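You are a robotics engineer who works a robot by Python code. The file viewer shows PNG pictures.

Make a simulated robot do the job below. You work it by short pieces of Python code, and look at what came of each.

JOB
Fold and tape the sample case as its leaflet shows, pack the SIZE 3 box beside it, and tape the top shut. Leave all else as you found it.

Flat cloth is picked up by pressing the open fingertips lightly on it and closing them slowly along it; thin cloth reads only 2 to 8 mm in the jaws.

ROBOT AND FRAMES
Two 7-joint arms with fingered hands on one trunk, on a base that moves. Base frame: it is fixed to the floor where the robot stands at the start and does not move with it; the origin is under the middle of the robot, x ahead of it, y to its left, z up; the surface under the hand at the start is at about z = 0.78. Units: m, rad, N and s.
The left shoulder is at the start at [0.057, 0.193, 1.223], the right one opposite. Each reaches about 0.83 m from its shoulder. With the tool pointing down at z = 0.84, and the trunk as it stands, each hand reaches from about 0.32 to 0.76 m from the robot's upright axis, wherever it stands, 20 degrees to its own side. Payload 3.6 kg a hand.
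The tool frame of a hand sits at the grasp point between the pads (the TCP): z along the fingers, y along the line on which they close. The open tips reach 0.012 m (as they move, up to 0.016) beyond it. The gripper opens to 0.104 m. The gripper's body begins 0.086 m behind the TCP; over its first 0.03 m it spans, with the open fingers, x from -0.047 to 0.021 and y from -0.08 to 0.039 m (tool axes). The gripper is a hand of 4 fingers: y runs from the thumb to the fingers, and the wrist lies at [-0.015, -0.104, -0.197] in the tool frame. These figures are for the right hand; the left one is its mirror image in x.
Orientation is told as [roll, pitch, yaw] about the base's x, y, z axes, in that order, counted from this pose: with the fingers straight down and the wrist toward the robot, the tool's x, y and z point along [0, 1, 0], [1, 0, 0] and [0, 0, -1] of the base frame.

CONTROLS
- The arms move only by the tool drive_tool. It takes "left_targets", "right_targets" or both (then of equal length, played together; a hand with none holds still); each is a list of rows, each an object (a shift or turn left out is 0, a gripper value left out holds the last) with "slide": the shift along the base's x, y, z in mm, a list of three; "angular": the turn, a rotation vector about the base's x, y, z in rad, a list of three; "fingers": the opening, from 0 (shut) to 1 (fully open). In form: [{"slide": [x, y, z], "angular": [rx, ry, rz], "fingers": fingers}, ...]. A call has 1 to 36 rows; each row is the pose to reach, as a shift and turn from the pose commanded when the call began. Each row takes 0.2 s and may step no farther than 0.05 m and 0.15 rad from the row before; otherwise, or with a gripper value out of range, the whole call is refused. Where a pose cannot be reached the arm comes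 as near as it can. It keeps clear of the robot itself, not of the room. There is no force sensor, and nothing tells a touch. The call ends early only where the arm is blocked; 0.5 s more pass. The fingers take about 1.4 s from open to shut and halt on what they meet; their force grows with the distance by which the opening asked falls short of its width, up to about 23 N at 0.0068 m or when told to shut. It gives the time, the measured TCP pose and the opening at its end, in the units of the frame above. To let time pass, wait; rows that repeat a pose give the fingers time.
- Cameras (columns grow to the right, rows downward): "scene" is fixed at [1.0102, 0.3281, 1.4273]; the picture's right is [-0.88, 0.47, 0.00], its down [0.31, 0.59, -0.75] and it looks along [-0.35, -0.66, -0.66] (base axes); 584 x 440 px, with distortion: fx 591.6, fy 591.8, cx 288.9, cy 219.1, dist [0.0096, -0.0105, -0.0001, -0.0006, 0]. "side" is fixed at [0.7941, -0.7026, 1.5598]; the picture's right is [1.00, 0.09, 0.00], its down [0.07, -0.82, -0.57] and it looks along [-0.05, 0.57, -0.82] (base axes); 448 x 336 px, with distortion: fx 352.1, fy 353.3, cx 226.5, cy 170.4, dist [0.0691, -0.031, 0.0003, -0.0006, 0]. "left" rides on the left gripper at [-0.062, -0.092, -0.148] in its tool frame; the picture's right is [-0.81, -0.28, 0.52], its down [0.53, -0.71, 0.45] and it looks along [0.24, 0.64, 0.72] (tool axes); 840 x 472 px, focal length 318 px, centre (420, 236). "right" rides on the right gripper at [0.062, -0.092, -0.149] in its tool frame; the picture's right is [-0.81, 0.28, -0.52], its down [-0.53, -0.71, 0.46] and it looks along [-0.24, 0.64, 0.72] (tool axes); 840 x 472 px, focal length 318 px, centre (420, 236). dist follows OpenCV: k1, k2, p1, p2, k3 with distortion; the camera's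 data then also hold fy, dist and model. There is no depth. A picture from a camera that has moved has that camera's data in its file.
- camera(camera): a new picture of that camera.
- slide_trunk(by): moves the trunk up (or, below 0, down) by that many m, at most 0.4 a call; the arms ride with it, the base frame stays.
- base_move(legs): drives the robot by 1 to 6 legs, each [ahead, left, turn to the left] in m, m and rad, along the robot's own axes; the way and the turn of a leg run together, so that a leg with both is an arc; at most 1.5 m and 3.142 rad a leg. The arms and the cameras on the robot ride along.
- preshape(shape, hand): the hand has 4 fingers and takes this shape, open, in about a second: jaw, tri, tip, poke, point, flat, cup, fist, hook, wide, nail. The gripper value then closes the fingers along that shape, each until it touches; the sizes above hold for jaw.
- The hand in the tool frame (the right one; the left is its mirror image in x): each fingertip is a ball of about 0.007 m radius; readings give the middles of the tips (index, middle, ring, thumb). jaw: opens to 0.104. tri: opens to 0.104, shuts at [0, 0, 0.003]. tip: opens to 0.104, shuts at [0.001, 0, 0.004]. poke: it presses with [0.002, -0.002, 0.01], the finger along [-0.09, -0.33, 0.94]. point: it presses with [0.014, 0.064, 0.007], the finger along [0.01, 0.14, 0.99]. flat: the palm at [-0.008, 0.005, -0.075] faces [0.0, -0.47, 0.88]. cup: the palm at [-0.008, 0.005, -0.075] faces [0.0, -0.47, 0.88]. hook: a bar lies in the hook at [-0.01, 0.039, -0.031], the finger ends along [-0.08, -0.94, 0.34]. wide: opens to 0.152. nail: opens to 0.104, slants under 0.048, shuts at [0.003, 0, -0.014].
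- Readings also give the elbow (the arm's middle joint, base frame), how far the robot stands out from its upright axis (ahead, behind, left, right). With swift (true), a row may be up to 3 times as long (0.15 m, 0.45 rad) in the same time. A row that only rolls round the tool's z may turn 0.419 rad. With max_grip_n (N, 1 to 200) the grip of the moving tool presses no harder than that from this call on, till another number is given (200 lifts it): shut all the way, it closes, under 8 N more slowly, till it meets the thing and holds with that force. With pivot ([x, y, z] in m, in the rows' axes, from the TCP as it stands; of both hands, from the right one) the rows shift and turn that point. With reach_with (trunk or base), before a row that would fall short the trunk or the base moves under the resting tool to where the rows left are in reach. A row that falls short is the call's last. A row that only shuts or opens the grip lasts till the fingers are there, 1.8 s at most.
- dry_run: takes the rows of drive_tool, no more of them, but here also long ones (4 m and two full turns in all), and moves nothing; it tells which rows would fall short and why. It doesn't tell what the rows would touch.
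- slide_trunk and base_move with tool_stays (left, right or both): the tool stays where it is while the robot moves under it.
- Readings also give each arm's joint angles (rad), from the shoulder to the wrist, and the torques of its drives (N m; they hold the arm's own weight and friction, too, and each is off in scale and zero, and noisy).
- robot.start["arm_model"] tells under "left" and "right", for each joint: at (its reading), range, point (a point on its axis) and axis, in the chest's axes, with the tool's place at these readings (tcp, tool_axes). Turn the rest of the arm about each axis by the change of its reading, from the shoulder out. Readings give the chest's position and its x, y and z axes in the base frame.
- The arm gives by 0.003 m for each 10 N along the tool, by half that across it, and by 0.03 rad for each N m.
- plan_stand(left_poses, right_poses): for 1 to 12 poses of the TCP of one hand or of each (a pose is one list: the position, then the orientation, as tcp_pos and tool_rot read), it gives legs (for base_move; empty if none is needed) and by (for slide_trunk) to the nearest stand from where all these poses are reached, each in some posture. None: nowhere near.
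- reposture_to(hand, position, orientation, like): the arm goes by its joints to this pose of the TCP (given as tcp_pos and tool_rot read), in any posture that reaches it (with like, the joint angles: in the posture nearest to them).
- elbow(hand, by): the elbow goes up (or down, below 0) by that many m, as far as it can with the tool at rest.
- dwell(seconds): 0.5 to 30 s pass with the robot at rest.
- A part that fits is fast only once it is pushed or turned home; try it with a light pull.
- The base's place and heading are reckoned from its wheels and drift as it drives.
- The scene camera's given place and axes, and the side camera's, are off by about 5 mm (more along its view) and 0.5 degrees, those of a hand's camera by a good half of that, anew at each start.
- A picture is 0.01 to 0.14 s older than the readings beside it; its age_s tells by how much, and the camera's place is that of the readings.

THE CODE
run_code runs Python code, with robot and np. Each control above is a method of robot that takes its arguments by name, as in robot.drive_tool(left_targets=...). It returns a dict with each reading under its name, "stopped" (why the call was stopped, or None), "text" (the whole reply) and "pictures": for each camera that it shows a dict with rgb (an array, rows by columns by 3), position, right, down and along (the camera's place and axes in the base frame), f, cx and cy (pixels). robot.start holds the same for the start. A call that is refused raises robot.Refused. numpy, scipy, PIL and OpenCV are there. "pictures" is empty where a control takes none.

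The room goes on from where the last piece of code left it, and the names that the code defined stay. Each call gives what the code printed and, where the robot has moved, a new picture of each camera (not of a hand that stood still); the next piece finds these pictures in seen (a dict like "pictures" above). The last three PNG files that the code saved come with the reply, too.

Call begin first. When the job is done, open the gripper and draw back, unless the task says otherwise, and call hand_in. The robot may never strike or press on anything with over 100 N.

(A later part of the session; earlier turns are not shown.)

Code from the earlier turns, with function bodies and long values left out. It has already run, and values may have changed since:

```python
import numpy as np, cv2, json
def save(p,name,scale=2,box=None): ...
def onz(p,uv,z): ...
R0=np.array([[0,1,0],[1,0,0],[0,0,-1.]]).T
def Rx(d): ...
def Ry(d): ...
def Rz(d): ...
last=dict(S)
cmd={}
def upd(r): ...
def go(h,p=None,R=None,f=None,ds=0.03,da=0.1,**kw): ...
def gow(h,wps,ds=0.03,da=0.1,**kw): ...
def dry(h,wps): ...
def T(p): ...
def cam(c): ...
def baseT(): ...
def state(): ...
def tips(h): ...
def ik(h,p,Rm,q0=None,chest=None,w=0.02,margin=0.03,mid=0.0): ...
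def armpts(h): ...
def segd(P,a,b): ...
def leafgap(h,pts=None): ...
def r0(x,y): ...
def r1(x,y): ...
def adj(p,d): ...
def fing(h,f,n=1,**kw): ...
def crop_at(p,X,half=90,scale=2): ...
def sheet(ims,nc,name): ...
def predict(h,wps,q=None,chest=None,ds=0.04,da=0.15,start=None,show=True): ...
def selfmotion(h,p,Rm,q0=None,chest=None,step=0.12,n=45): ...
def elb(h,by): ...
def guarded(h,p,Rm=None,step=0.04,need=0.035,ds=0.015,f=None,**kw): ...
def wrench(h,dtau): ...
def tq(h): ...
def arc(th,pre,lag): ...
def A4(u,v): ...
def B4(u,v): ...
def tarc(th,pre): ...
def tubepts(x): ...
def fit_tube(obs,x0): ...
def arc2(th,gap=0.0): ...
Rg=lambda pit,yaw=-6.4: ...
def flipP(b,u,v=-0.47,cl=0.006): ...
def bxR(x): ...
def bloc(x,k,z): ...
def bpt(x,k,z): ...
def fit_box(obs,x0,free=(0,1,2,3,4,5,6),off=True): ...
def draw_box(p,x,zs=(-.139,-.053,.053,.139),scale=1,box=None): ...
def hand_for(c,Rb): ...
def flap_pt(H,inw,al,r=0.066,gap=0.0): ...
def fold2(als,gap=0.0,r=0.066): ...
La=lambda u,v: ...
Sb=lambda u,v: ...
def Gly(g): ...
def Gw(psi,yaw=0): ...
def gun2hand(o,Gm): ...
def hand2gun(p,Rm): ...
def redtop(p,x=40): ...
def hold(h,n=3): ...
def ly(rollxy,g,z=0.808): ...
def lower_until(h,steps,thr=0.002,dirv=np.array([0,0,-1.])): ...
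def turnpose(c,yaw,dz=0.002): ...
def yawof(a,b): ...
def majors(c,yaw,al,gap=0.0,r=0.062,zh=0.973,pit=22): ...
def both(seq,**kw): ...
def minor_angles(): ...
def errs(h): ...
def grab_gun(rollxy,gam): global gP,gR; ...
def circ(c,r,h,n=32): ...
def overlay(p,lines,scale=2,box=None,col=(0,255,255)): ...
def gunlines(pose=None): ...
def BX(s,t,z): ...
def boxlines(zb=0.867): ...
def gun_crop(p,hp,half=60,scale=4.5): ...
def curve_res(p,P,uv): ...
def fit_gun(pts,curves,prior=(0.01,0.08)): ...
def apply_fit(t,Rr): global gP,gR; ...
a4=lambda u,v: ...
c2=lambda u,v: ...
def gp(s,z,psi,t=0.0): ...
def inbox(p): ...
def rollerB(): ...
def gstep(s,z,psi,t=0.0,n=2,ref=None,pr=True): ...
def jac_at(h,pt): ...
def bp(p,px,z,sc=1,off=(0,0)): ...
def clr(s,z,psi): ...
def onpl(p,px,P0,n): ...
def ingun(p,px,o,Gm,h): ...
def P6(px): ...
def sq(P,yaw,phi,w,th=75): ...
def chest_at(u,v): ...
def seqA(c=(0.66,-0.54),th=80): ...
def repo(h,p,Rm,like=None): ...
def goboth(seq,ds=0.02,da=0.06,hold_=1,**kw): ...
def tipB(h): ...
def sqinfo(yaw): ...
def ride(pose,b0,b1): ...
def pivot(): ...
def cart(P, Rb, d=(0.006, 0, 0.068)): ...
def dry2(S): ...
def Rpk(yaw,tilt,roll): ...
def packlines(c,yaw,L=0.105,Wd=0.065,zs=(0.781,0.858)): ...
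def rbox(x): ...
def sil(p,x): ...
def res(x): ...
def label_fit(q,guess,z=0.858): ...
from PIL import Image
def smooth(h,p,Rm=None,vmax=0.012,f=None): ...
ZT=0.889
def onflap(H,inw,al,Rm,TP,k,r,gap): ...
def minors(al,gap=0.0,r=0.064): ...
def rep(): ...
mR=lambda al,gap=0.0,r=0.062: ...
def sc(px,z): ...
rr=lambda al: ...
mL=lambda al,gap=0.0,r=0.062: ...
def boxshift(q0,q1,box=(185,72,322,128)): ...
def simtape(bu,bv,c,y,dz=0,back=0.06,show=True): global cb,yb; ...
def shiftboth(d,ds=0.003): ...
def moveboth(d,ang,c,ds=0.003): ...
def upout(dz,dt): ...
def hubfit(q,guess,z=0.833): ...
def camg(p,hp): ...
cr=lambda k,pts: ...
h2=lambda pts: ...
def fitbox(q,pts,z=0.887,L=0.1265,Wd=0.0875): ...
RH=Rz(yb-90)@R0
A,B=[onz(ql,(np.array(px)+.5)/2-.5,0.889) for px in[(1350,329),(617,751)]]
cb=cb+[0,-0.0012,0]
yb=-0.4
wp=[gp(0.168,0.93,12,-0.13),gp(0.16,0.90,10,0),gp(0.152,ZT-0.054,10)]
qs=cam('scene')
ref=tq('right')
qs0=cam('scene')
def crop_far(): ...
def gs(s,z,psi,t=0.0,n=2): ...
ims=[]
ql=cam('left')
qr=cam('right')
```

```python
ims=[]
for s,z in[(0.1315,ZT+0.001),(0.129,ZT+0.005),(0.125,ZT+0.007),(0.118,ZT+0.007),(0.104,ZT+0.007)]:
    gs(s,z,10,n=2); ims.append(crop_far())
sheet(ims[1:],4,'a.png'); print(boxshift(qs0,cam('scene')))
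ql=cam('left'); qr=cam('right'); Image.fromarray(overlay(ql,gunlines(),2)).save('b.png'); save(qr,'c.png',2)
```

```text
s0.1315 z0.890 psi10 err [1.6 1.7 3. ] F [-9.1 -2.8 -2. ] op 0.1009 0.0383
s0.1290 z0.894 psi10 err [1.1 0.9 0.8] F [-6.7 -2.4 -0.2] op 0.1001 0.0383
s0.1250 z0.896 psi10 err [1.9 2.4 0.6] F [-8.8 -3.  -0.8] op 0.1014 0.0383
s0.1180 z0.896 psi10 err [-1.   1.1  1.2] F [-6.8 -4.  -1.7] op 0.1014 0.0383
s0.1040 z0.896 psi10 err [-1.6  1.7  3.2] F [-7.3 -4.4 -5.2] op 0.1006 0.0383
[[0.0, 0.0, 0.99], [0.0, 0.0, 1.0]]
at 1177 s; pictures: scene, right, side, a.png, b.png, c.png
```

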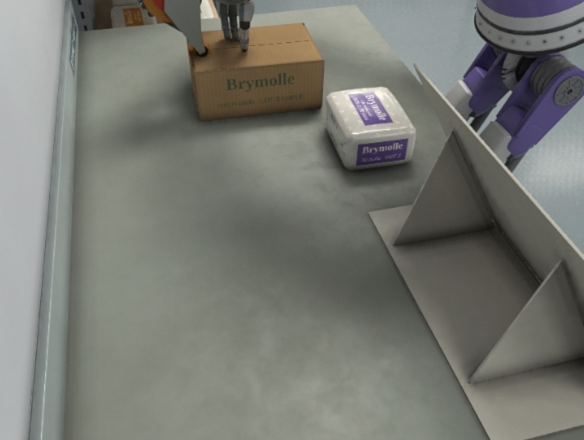

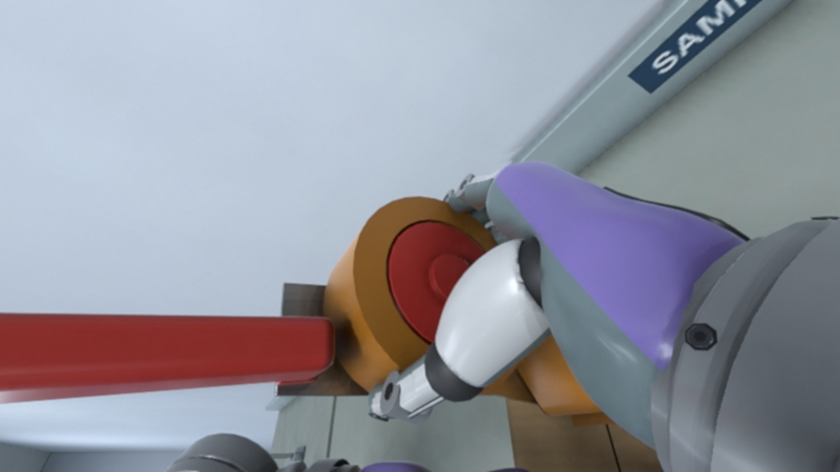

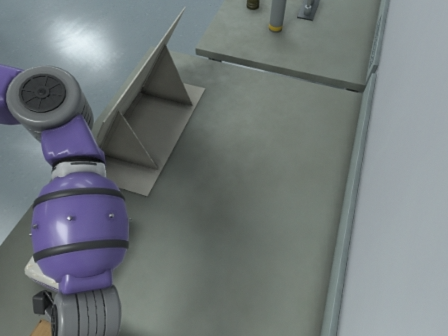

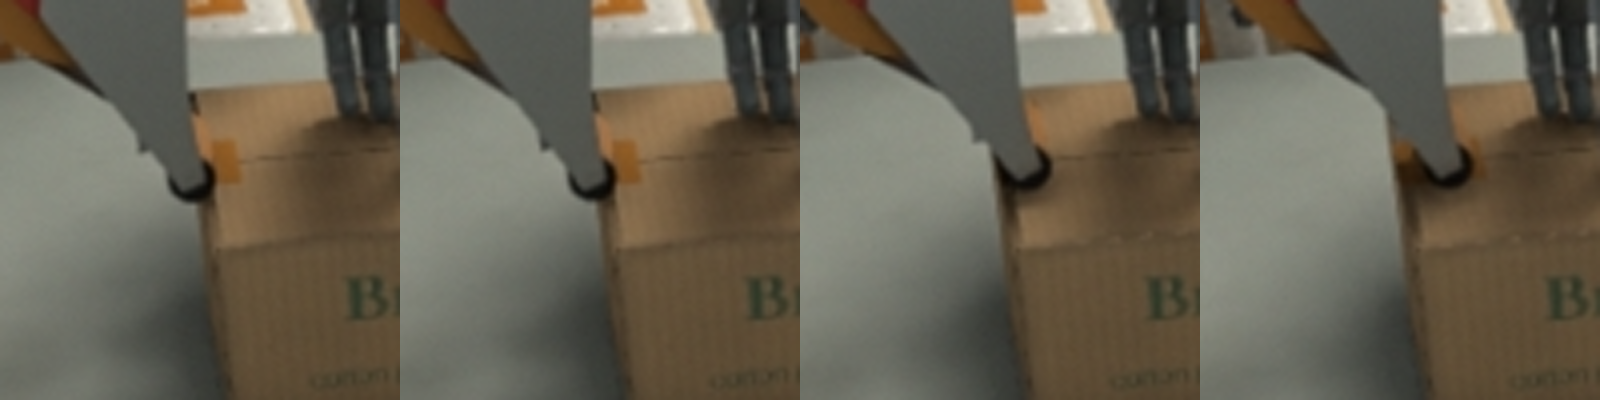

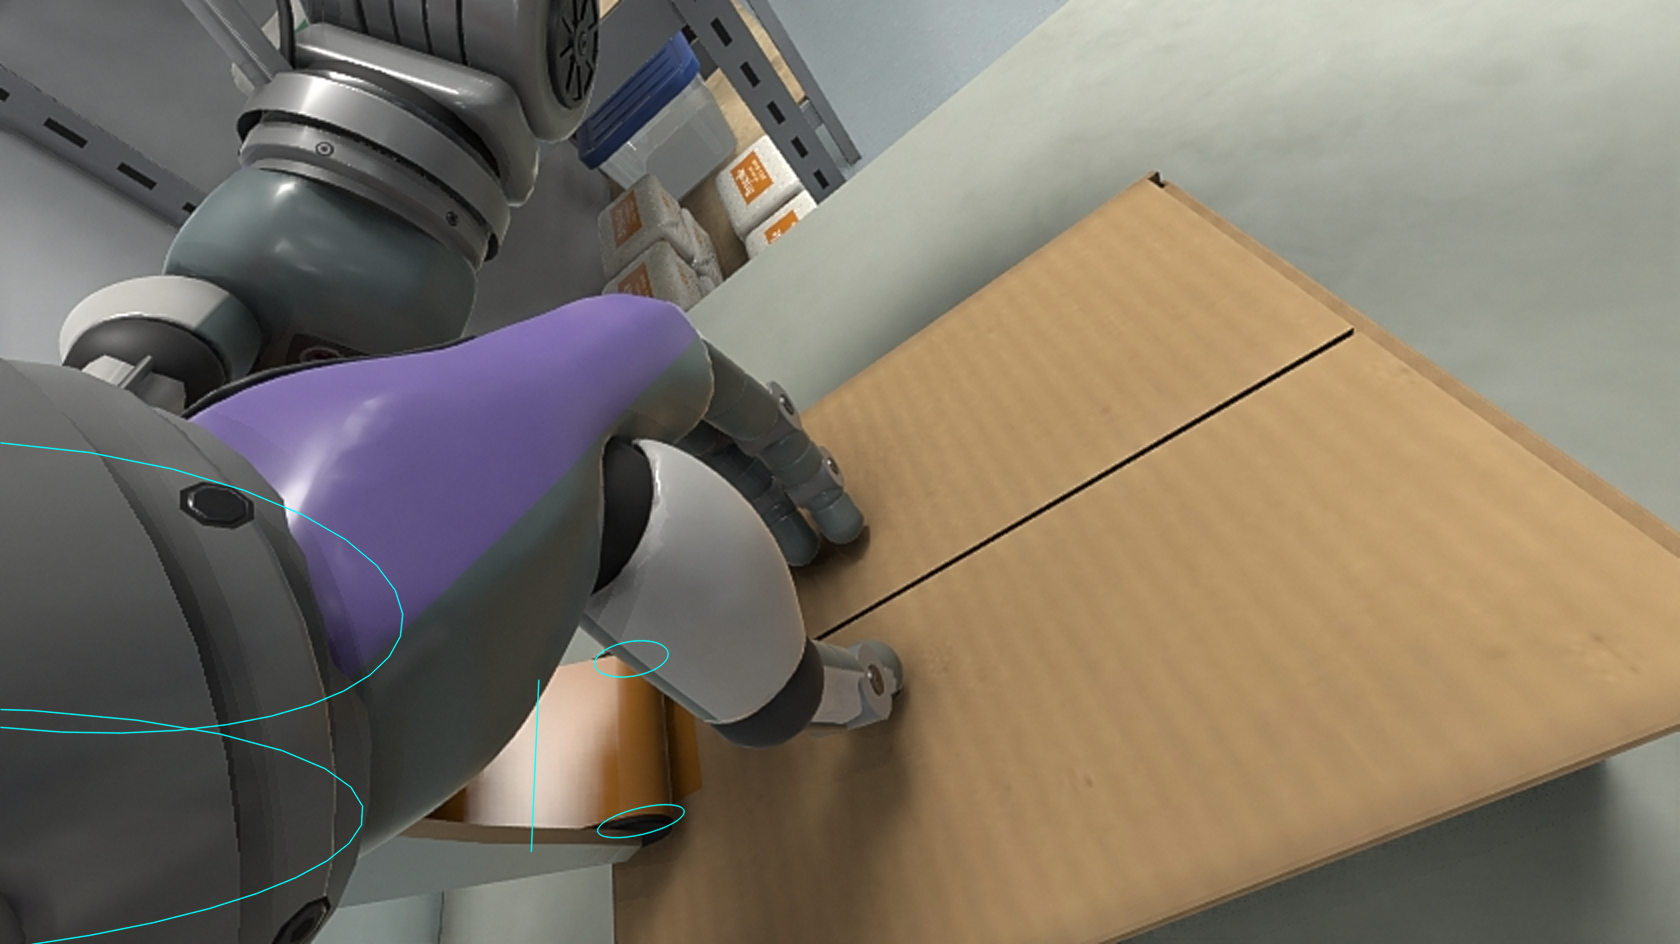

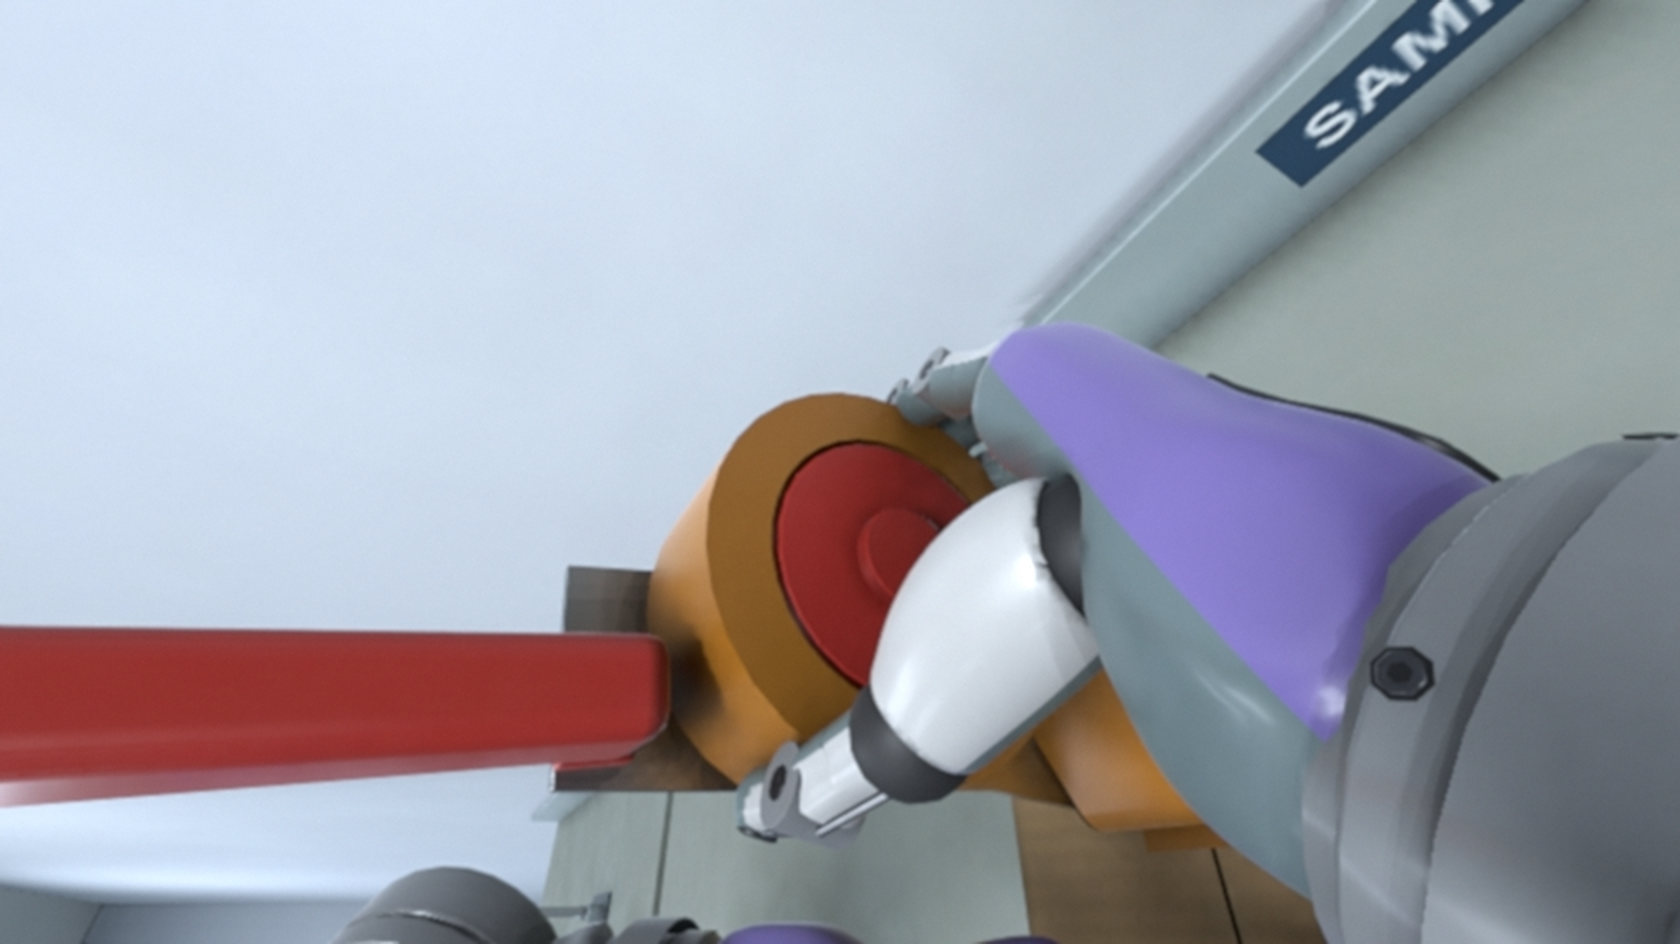

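```python
gs(0.104,ZT+0.0055,10)
RL=Rz(yb-90)@Ry(-22)@R0
go('left',cmd['left'][0]+[0,0,0.016],ds=0.004); print('roller',rollerB().round(4),wrench('right',tq('right')-ref).round(1))
qs=cam('scene'); save(qs,'c.png',4,(120,0,380,150))
guarded('left',BX(-0.03,0.03,0.93),RH,ds=0.015)
guarded('left',BX(-0.075,0.068,0.925),RL,ds=0.015); fing('left',0); print(((tips('left')-cb)@Rz(yb)).round(4).tolist())
ql=cam('left'); Image.fromarray(overlay(ql,gunlines()+boxlines(0.781),2)).save('b.png')
```

```text
s0.1040 z0.894 psi10 err [-1.5  2.1  4.5] F [-6.  -2.8 -6.5] op 0.1016 0.0383
left at [ 0.7278 -0.5297  0.9095] err mm [-0.5 -1.3 -0.5] deg [ 0.3  0.2 -0. ] op 0.0413
roller [0.1014 0.0021 0.8982] [-4.8 -2.9 -6.8]
left at [ 0.6792 -0.5005  0.9283] gap [0.112 0.115 0.271 0.268] q [ 1.89  0.49 -1.87  1.65  1.87 -0.69 -0.62]
elbow raised [ 0.5509 -0.1355  1.2639]
left at [ 0.6342 -0.4628  0.9246] gap [0.097 0.052 0.149 0.166] q [ 1.83  0.79 -2.    1.83  2.61 -0.43 -1.48]
[[-0.0807, 0.0617, 0.9224], [-0.065, 0.0633, 0.9211], [-0.0486, 0.0624, 0.9267], [-0.0754, 0.0706, 0.9194]]
at 1188 s; pictures: scene, left, side, c.png, b.png
```

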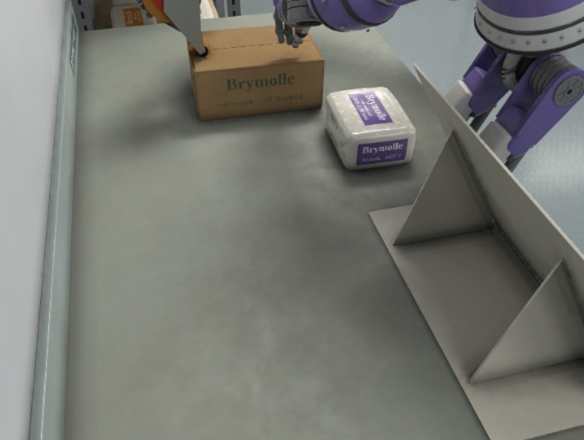

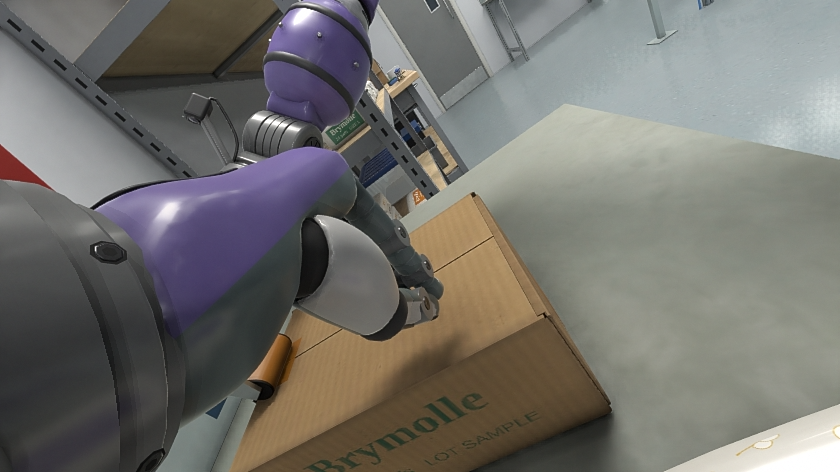

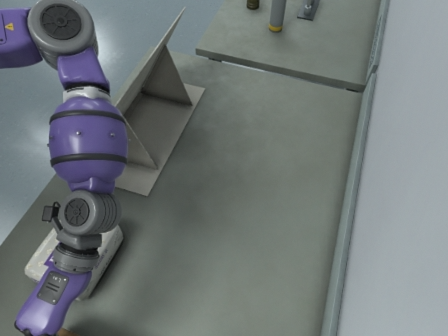

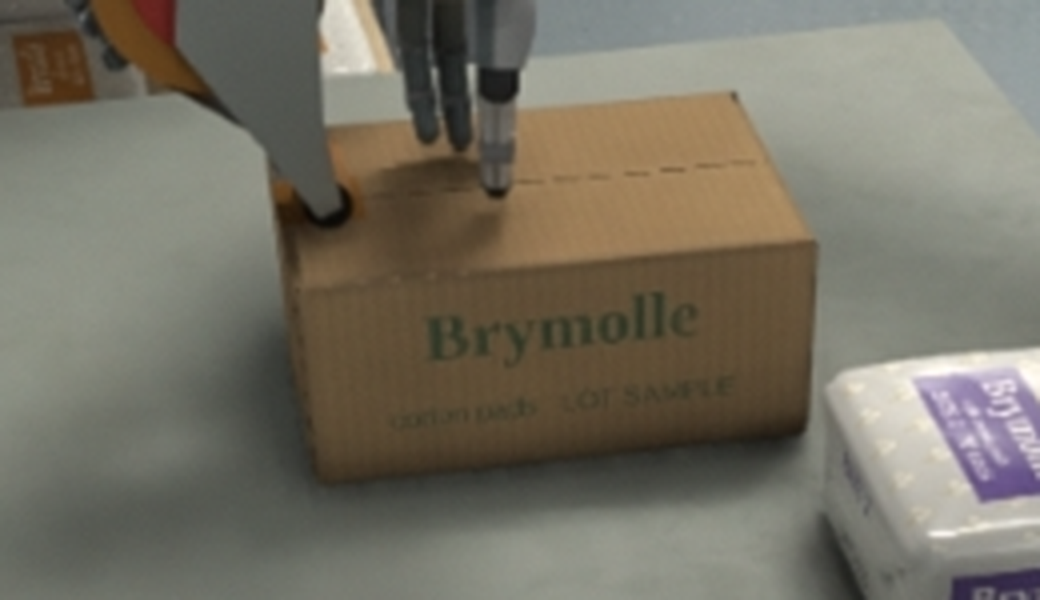

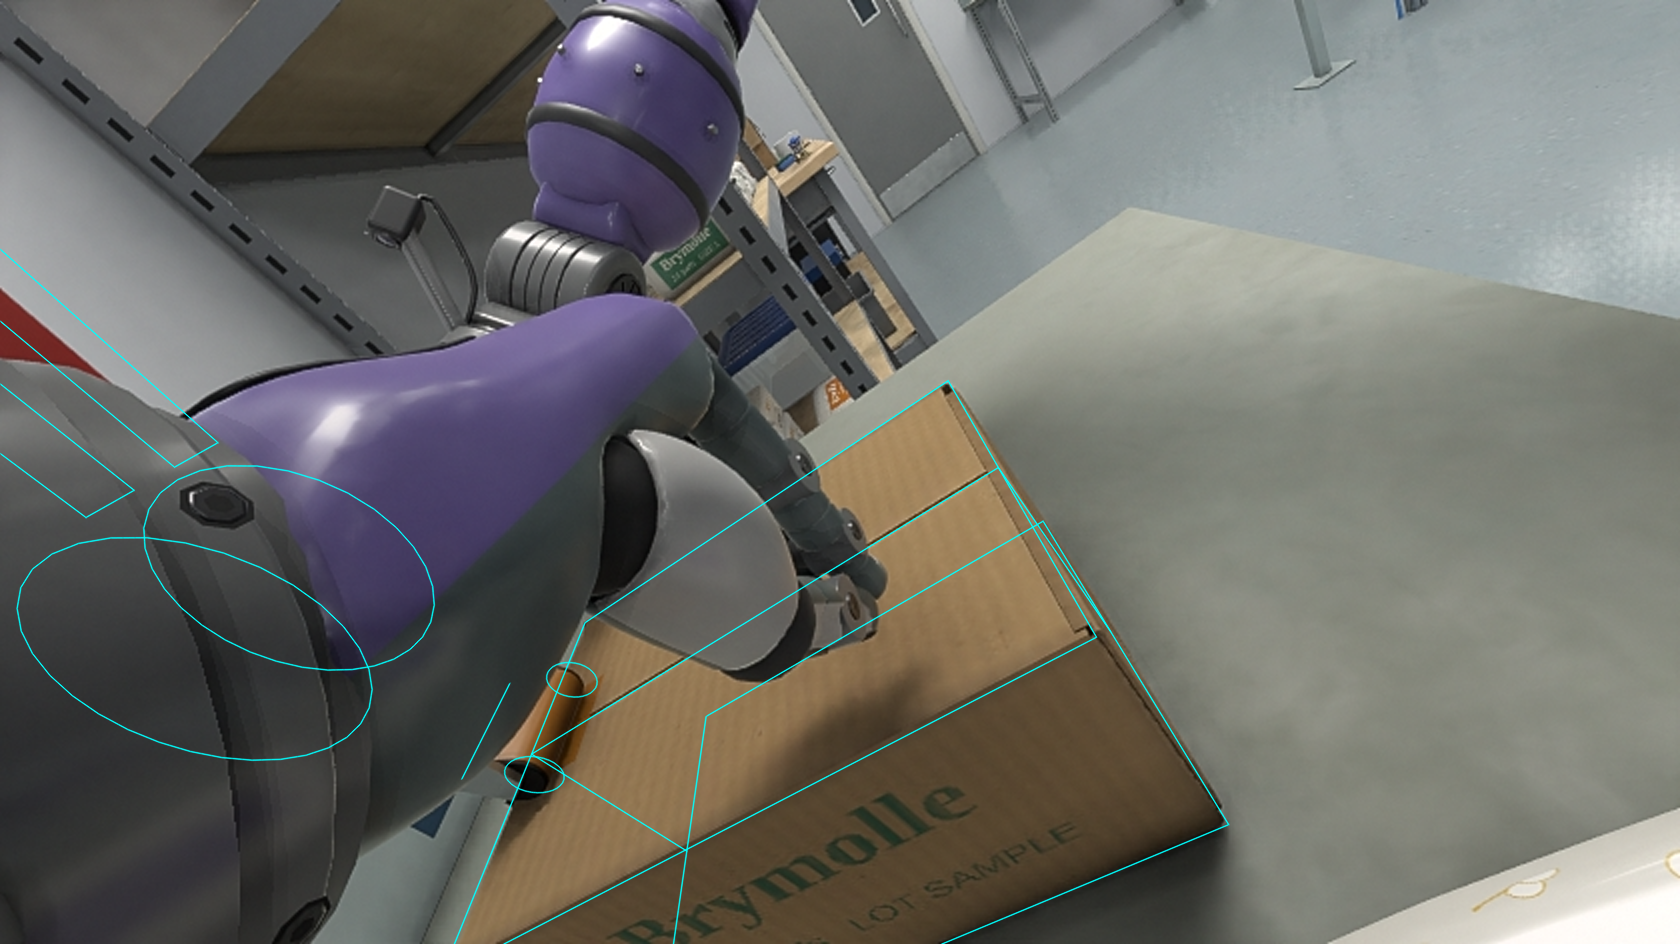

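```python
tl0=tq('left')
for z in(0.906,0.900,0.897):
    go('left',BX(-0.075,0.068,z),RL,ds=0.008); print(wrench('left',tq('left')-tl0).round(1))
print(leafgap('left'))
qs0=cam('scene'); ims=[]
def crop_top(): return cv2.resize(cam('scene')['rgb'][0:100,170:340],None,fx=3.5,fy=3.5,interpolation=cv2.INTER_CUBIC)
for s,psi in[(0.085,14),(0.06,20),(0.035,27)]:
    gs(s,ZT+0.006,psi,t=-0.001); ims.append(crop_top())
sheet(ims,3,'a.png'); print(boxshift(qs0,cam('scene')))
ql=cam('left'); qr=cam('right'); Image.fromarray(overlay(ql,gunlines()+boxlines(0.781),2)).save('b.png'); save(qr,'c.png',2)
```

```text
left at [ 0.6338 -0.463   0.9047] err mm [ 0.  -2.  -1.3] deg [ 0.3  0.1 -0.2] op 0.0
[-1.1  2.4  0.9]
left at [ 0.633  -0.4639  0.899 ] err mm [-0.8 -2.9 -1. ] deg [ 0.2  0.1 -0.2] op 0.0
[-1.2  2.9  0.1]
left at [ 0.6352 -0.4634  0.8989] err mm [ 1.5 -2.3  1.9] deg [-0.  -0.1 -0.1] op 0.0
[-2.7  2.  -5.1]
[0.069 0.026 0.148 0.167]
s0.0850 z0.895 psi14 err [-0.2  1.1  3.6] F [-9.1 -5.3 -5.6] op 0.1019 0.0
s0.0600 z0.895 psi20 err [0.8 1.3 3.6] F [-18.2 -11.4  -3.8] op 0.1013 0.0
s0.0350 z0.895 psi27 err [1.1 0.2 4. ] F [-22.6 -14.9  -5.2] op 0.1012 0.0
[[0.0, 0.0, 0.99], [0.0, 0.0, 1.0]]
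at 1196 s; pictures: scene, right, left, side, a.png, b.png, c.png
```

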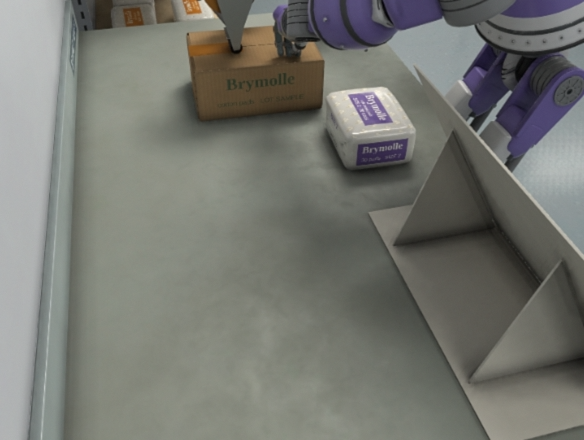

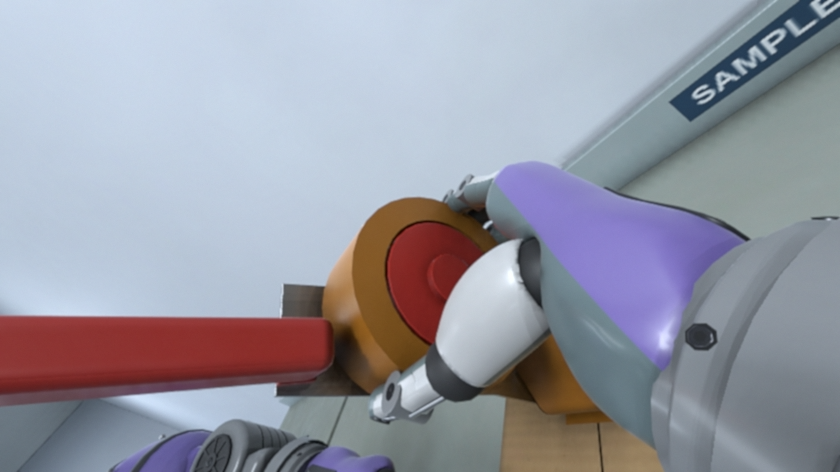

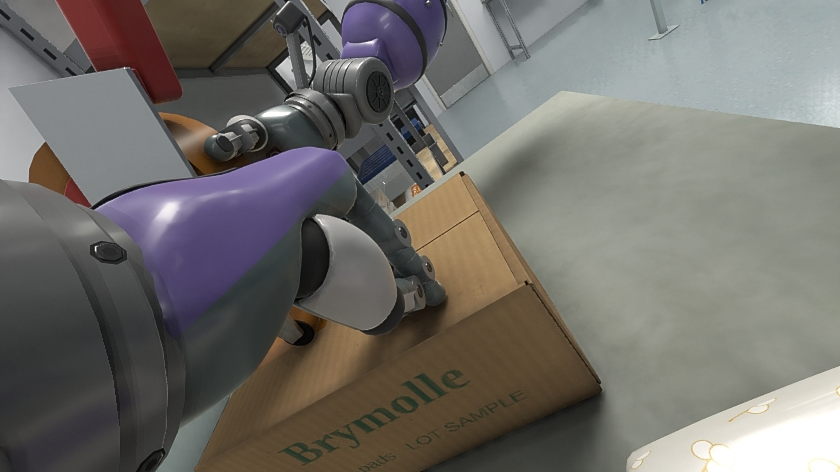

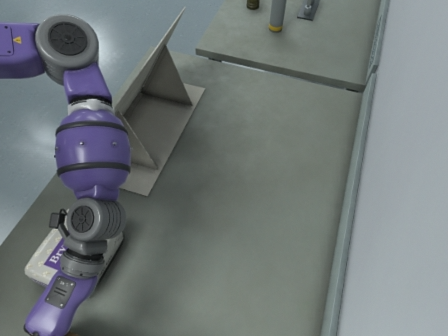

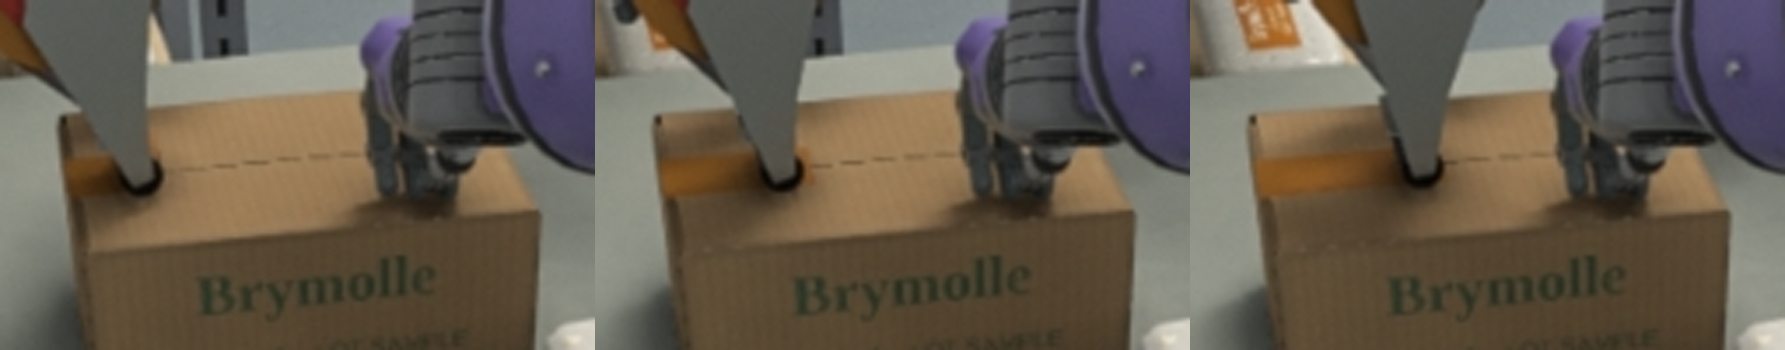

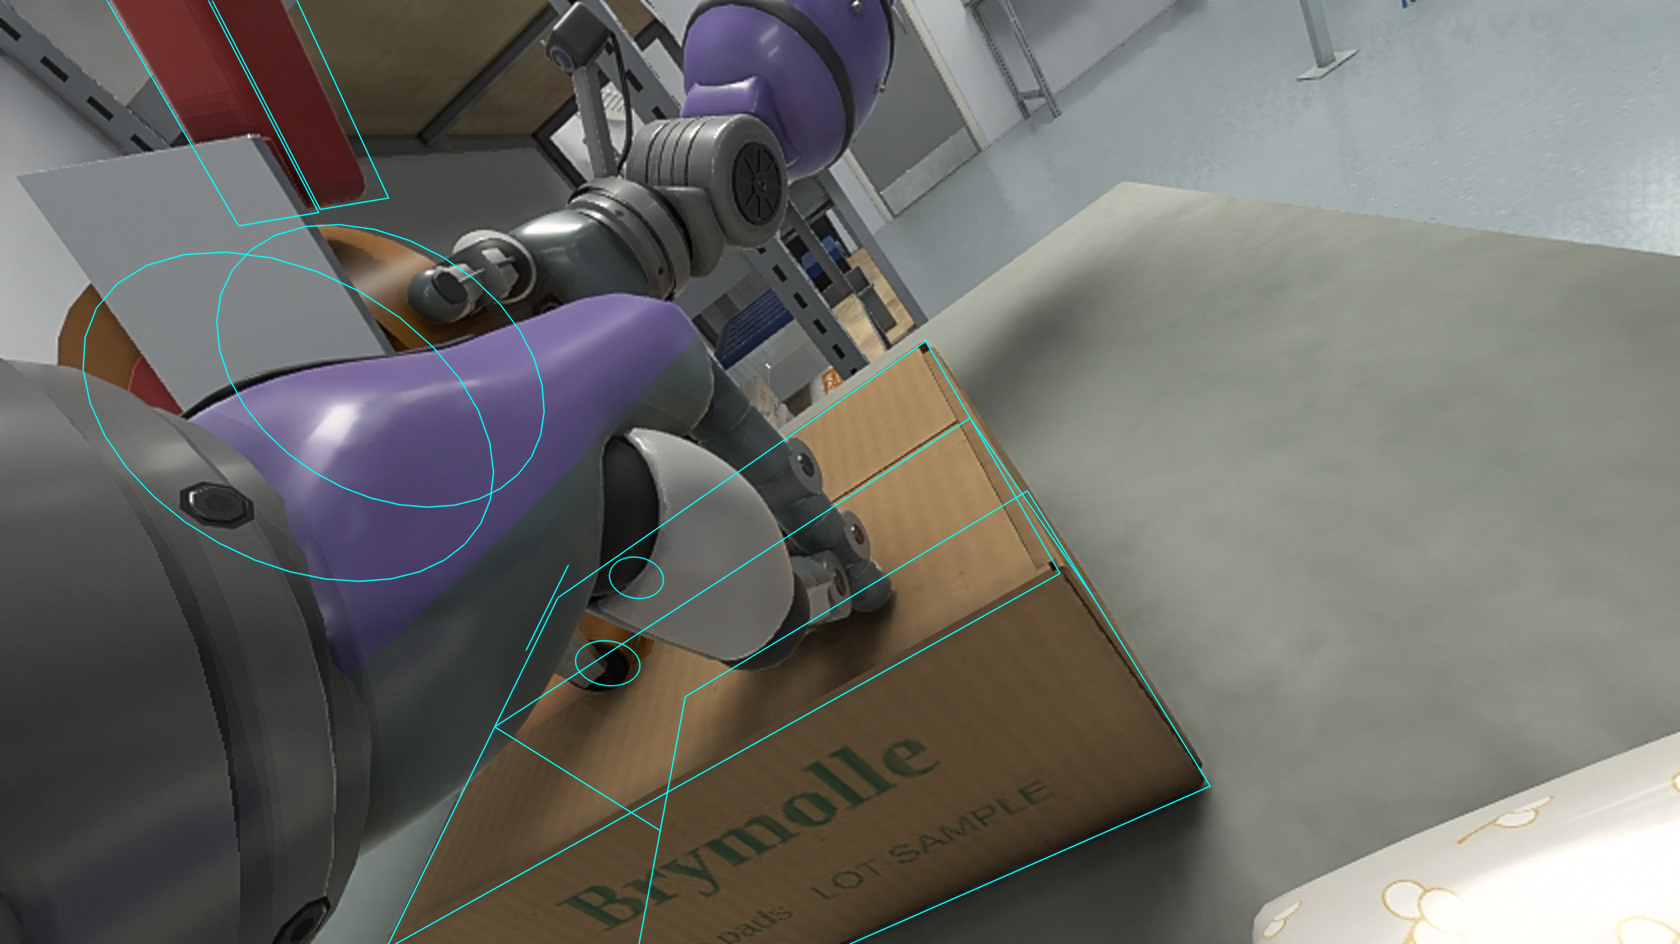

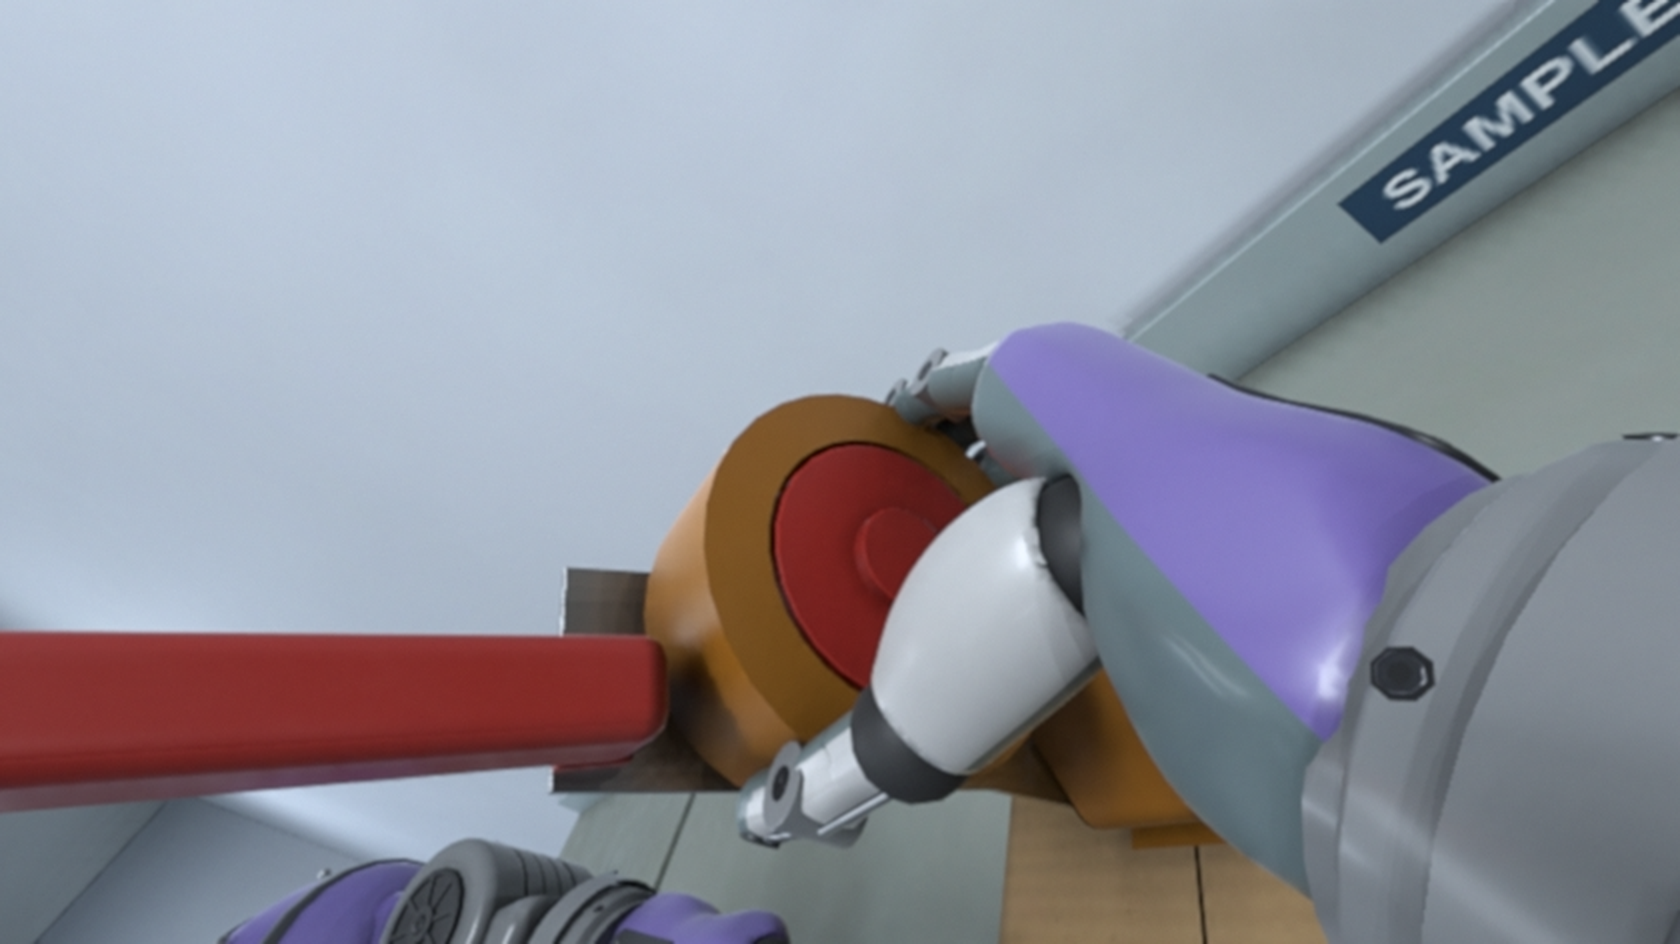

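```python
elb('left',0.06); print(leafgap('left'),T(last['left_elbow']),np.round(last['left_joint angles'],2),errs('left'))
ch=chest_at(0.188,-0.524)
predict('left',[cmd['left']],chest=ch)
predict('right',[gp(0.035,ZT+0.006,27),gp(-0.05,ZT+0.006,45),gp(-0.125,ZT+0.007,52),gp(-0.1355,ZT-0.055,50),gp(-0.141,ZT-0.06,40),gp(-0.17,ZT-0.05,48)],chest=ch)
print(onpl(cam('scene'),(475,18),np.array([0,-0.474,0]),np.array([0,1.,0])))
```

```text
[0.087 0.04  0.147 0.165] [ 0.5158 -0.0822  1.1918] [ 1.8   0.75 -2.04  1.78  2.73 -0.41 -1.64] (array([ 1.2, -0.7,  3.2]), 0.3)
left [ 0.6338 -0.461   0.897 ] err 0.000 q [ 1.76  0.8  -1.97  1.59  2.76 -0.63 -1.72] el [ 0.46 -0.12  1.19] wr [ 0.65 -0.29  1.04] leaf [0.103 0.049 0.146 0.164]
right [ 0.7438 -0.5259  1.0198] err 0.000 q [ 1.13  0.73 -1.18  1.58  0.51  0.22  2.07] el [ 0.42 -0.9   1.06] wr [ 0.63 -0.72  1.  ] leaf [0.637 0.546 0.398 0.533]
right [ 0.6202 -0.5251  1.0139] err 0.000 q [ 0.62  0.77 -0.84  1.89  0.39  0.33  1.65] el [ 0.32 -0.92  1.01] wr [ 0.52 -0.72  0.96] leaf [0.637 0.538 0.361 0.524]
right [ 0.531  -0.5244  1.0094] err 0.000 q [ 0.32  0.8  -0.74  2.07  0.33  0.42  1.44] el [ 0.25 -0.92  1.01] wr [ 0.44 -0.72  0.94] leaf [0.637 0.538 0.355 0.526]
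right [ 0.5245 -0.5244  0.9491] err 0.000 q [ 0.31  0.75 -0.82  1.88  0.29  0.56  1.44] el [ 0.24 -0.91  0.99] wr [ 0.43 -0.72  0.89] leaf [0.637 0.538 0.355 0.529]
right [ 0.5397 -0.5245  0.9508] err 0.000 q [ 0.33  0.77 -0.81  1.94  0.37  0.4   1.53] el [ 0.25 -0.92  1.  ] wr [ 0.44 -0.72  0.91] leaf [0.637 0.538 0.356 0.528]
right [ 0.494  -0.5242  0.9557] err 0.000 q [ 0.2   0.78 -0.78  1.98  0.3   0.52  1.4 ] el [ 0.22 -0.92  1.  ] wr [ 0.4  -0.72  0.9 ] leaf [0.637 0.539 0.354 0.531]
[ 0.2593 -0.474   0.9325]
at 1197 s; pictures: scene, side
```

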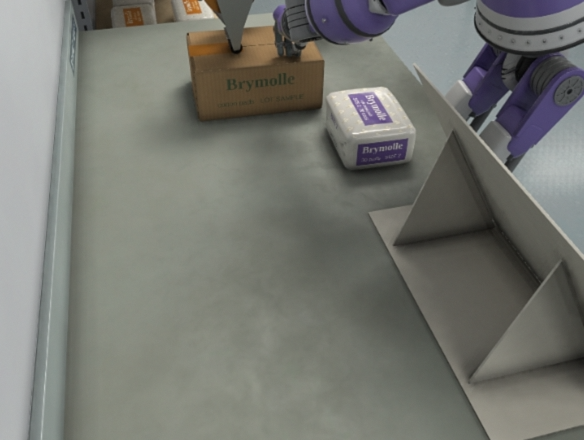

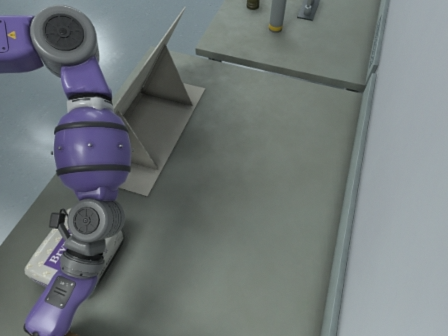

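```python
qs0=cam('scene')
r=upd(robot.base_move(legs=[[-0.04,-0.02,0]],tool_stays='both')); print(r['stopped'],baseT())
print(errs('left'),errs('right'),rollerB().round(4),leafgap('left'),boxshift(qs0,cam('scene')))
state()
ql=cam('left'); qr=cam('right'); Image.fromarray(overlay(ql,gunlines()+boxlines(0.781),2)).save('b.png'); save(qr,'c.png',3,(380,280,840,472))
```

```text
None [ 0.187  -0.493   0.0016]
(array([ 1.5, -0.3,  2.8]), 0.2) (array([0.5, 1. , 2.9]), 0.6) [ 0.0366 -0.0003  0.8979] [0.1   0.047 0.147 0.165] [[0.0, 0.0, 0.99], [0.0, 0.0, 0.99]]
left [ 0.6352 -0.4614  0.8998] [  0.  -21.9 -90.6] op 0.0 jaw q [ 1.79  0.73 -1.99  1.6   2.78 -0.56 -1.69] el [ 0.48 -0.11  1.19]
right [ 0.7443 -0.526   1.0227] [92.   0.1 -1.5] op 0.1009 wide q [ 1.16  0.8  -1.22  1.58  0.51  0.29  2.12] el [ 0.42 -0.89  1.08]
t 1198.6 base [ 0.187  -0.493   0.0016] chest [ 0.2157 -0.4935  1.245 ] bow 21.1 trunk [-0.466, 0.071]
at 1199 s; pictures: scene, side, b.png, c.png
```

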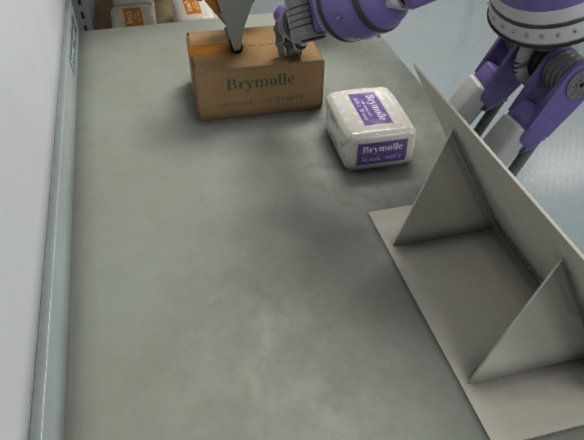

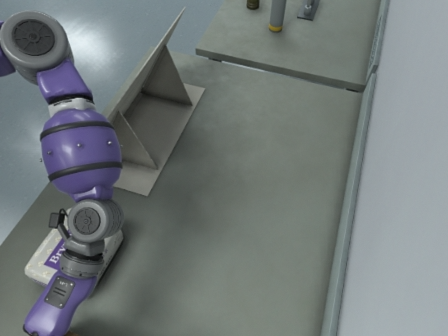

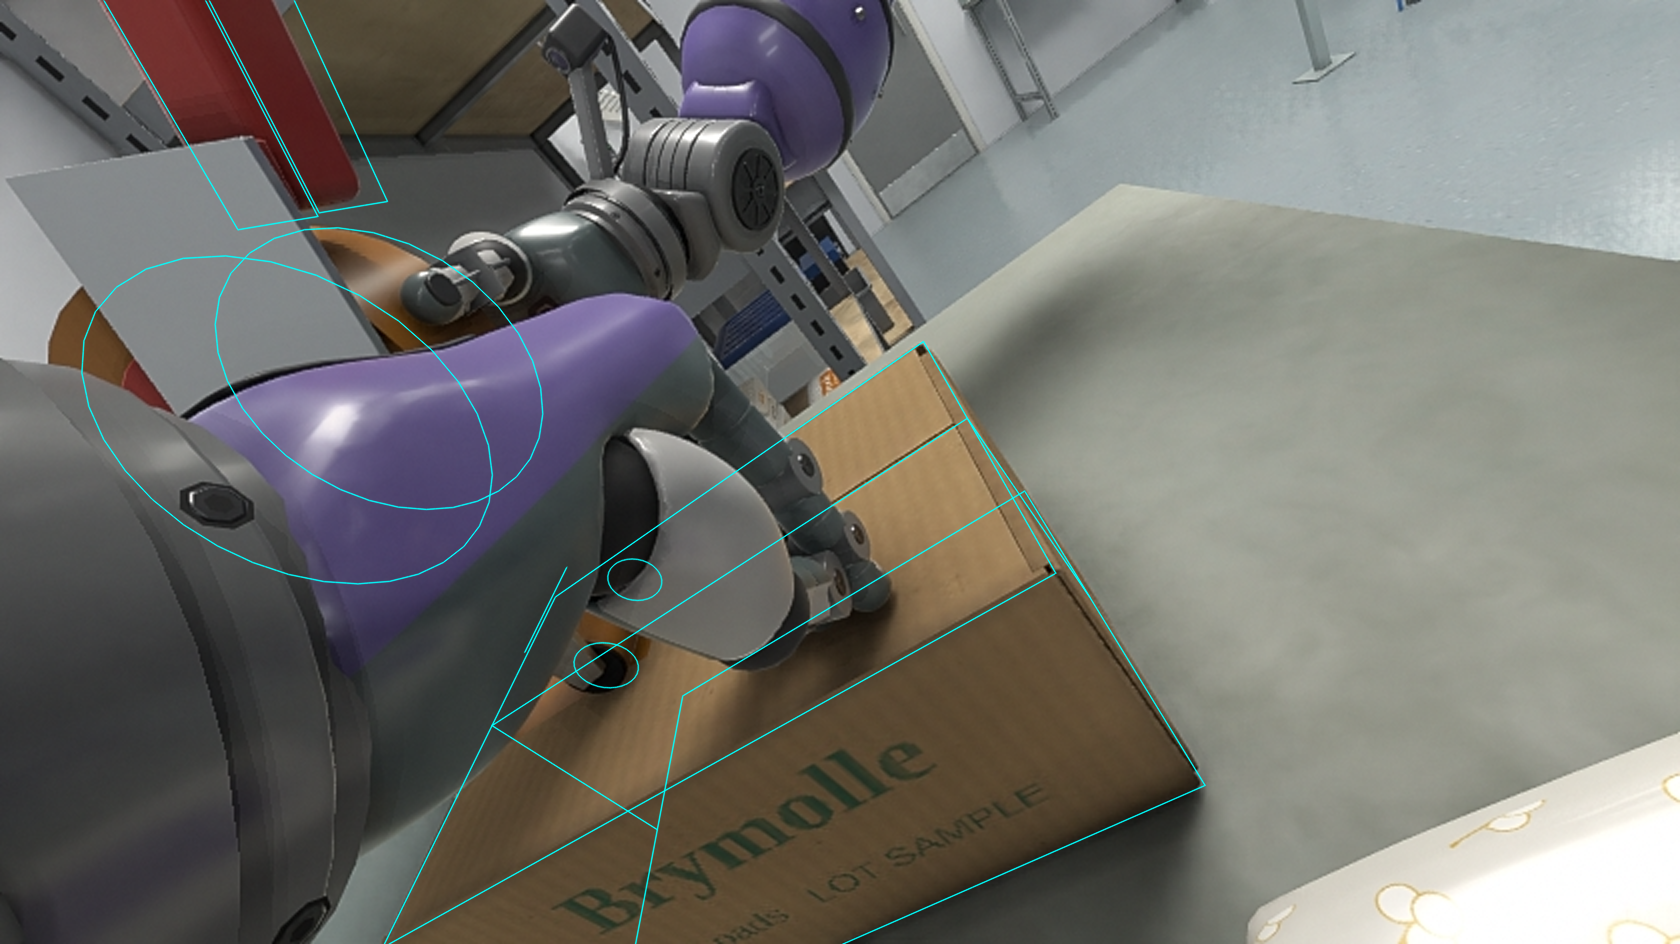

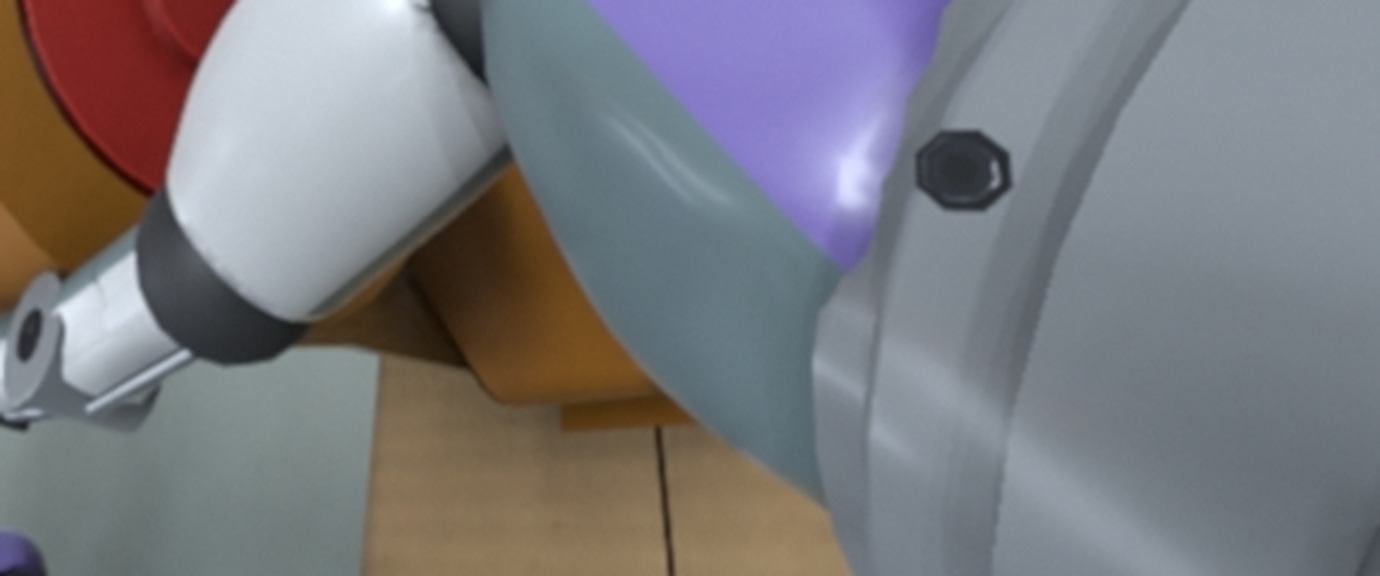

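```python
ref=tq('right'); ims=[]
for s,psi in[(0.005,34),(-0.03,41),(-0.065,47),(-0.10,51)]:
    gs(s,ZT+0.006,psi,t=-0.0015); ims.append(crop_top()); print(errs('left'),np.round(last['right_joint angles'],2))
sheet(ims,2,'a.png'); print(boxshift(qs0,cam('scene')))
ql=cam('left'); qr=cam('right'); Image.fromarray(overlay(ql,gunlines()+boxlines(0.781),2)).save('b.png'); save(qr,'c.png',2)
```

```text
s0.0050 z0.895 psi34 err [2.  1.2 4.1] F [-5.2 -4.   3.2] op 0.1014 0.0
(array([ 2.1, -2.9,  4. ]), 0.4) [ 0.95  0.83 -1.04  1.72  0.5   0.31  1.91]
s-0.0300 z0.895 psi41 err [0.8 2.6 4.8] F [-10.1  -8.4   4.8] op 0.1016 0.0
(array([ 2.1, -2.9,  4. ]), 0.4) [ 0.74  0.85 -0.92  1.84  0.48  0.37  1.73]
s-0.0650 z0.895 psi47 err [2.1 0.2 3.9] F [-12.1  -8.7   2.9] op 0.101 0.0
(array([ 2.1, -2.9,  3.9]), 0.3) [ 0.57  0.87 -0.84  1.93  0.46  0.43  1.57]
s-0.1000 z0.895 psi51 err [3.3 0.5 3.8] F [-16.4 -13.7   1.3] op 0.101 0.0
(array([ 2. , -2.9,  3.9]), 0.3) [ 0.43  0.89 -0.79  2.    0.44  0.5   1.46]
[[0.0, 0.0, 0.99], [0.0, 0.0, 0.99]]
at 1208 s; pictures: scene, right, side, a.png, b.png, c.png
```

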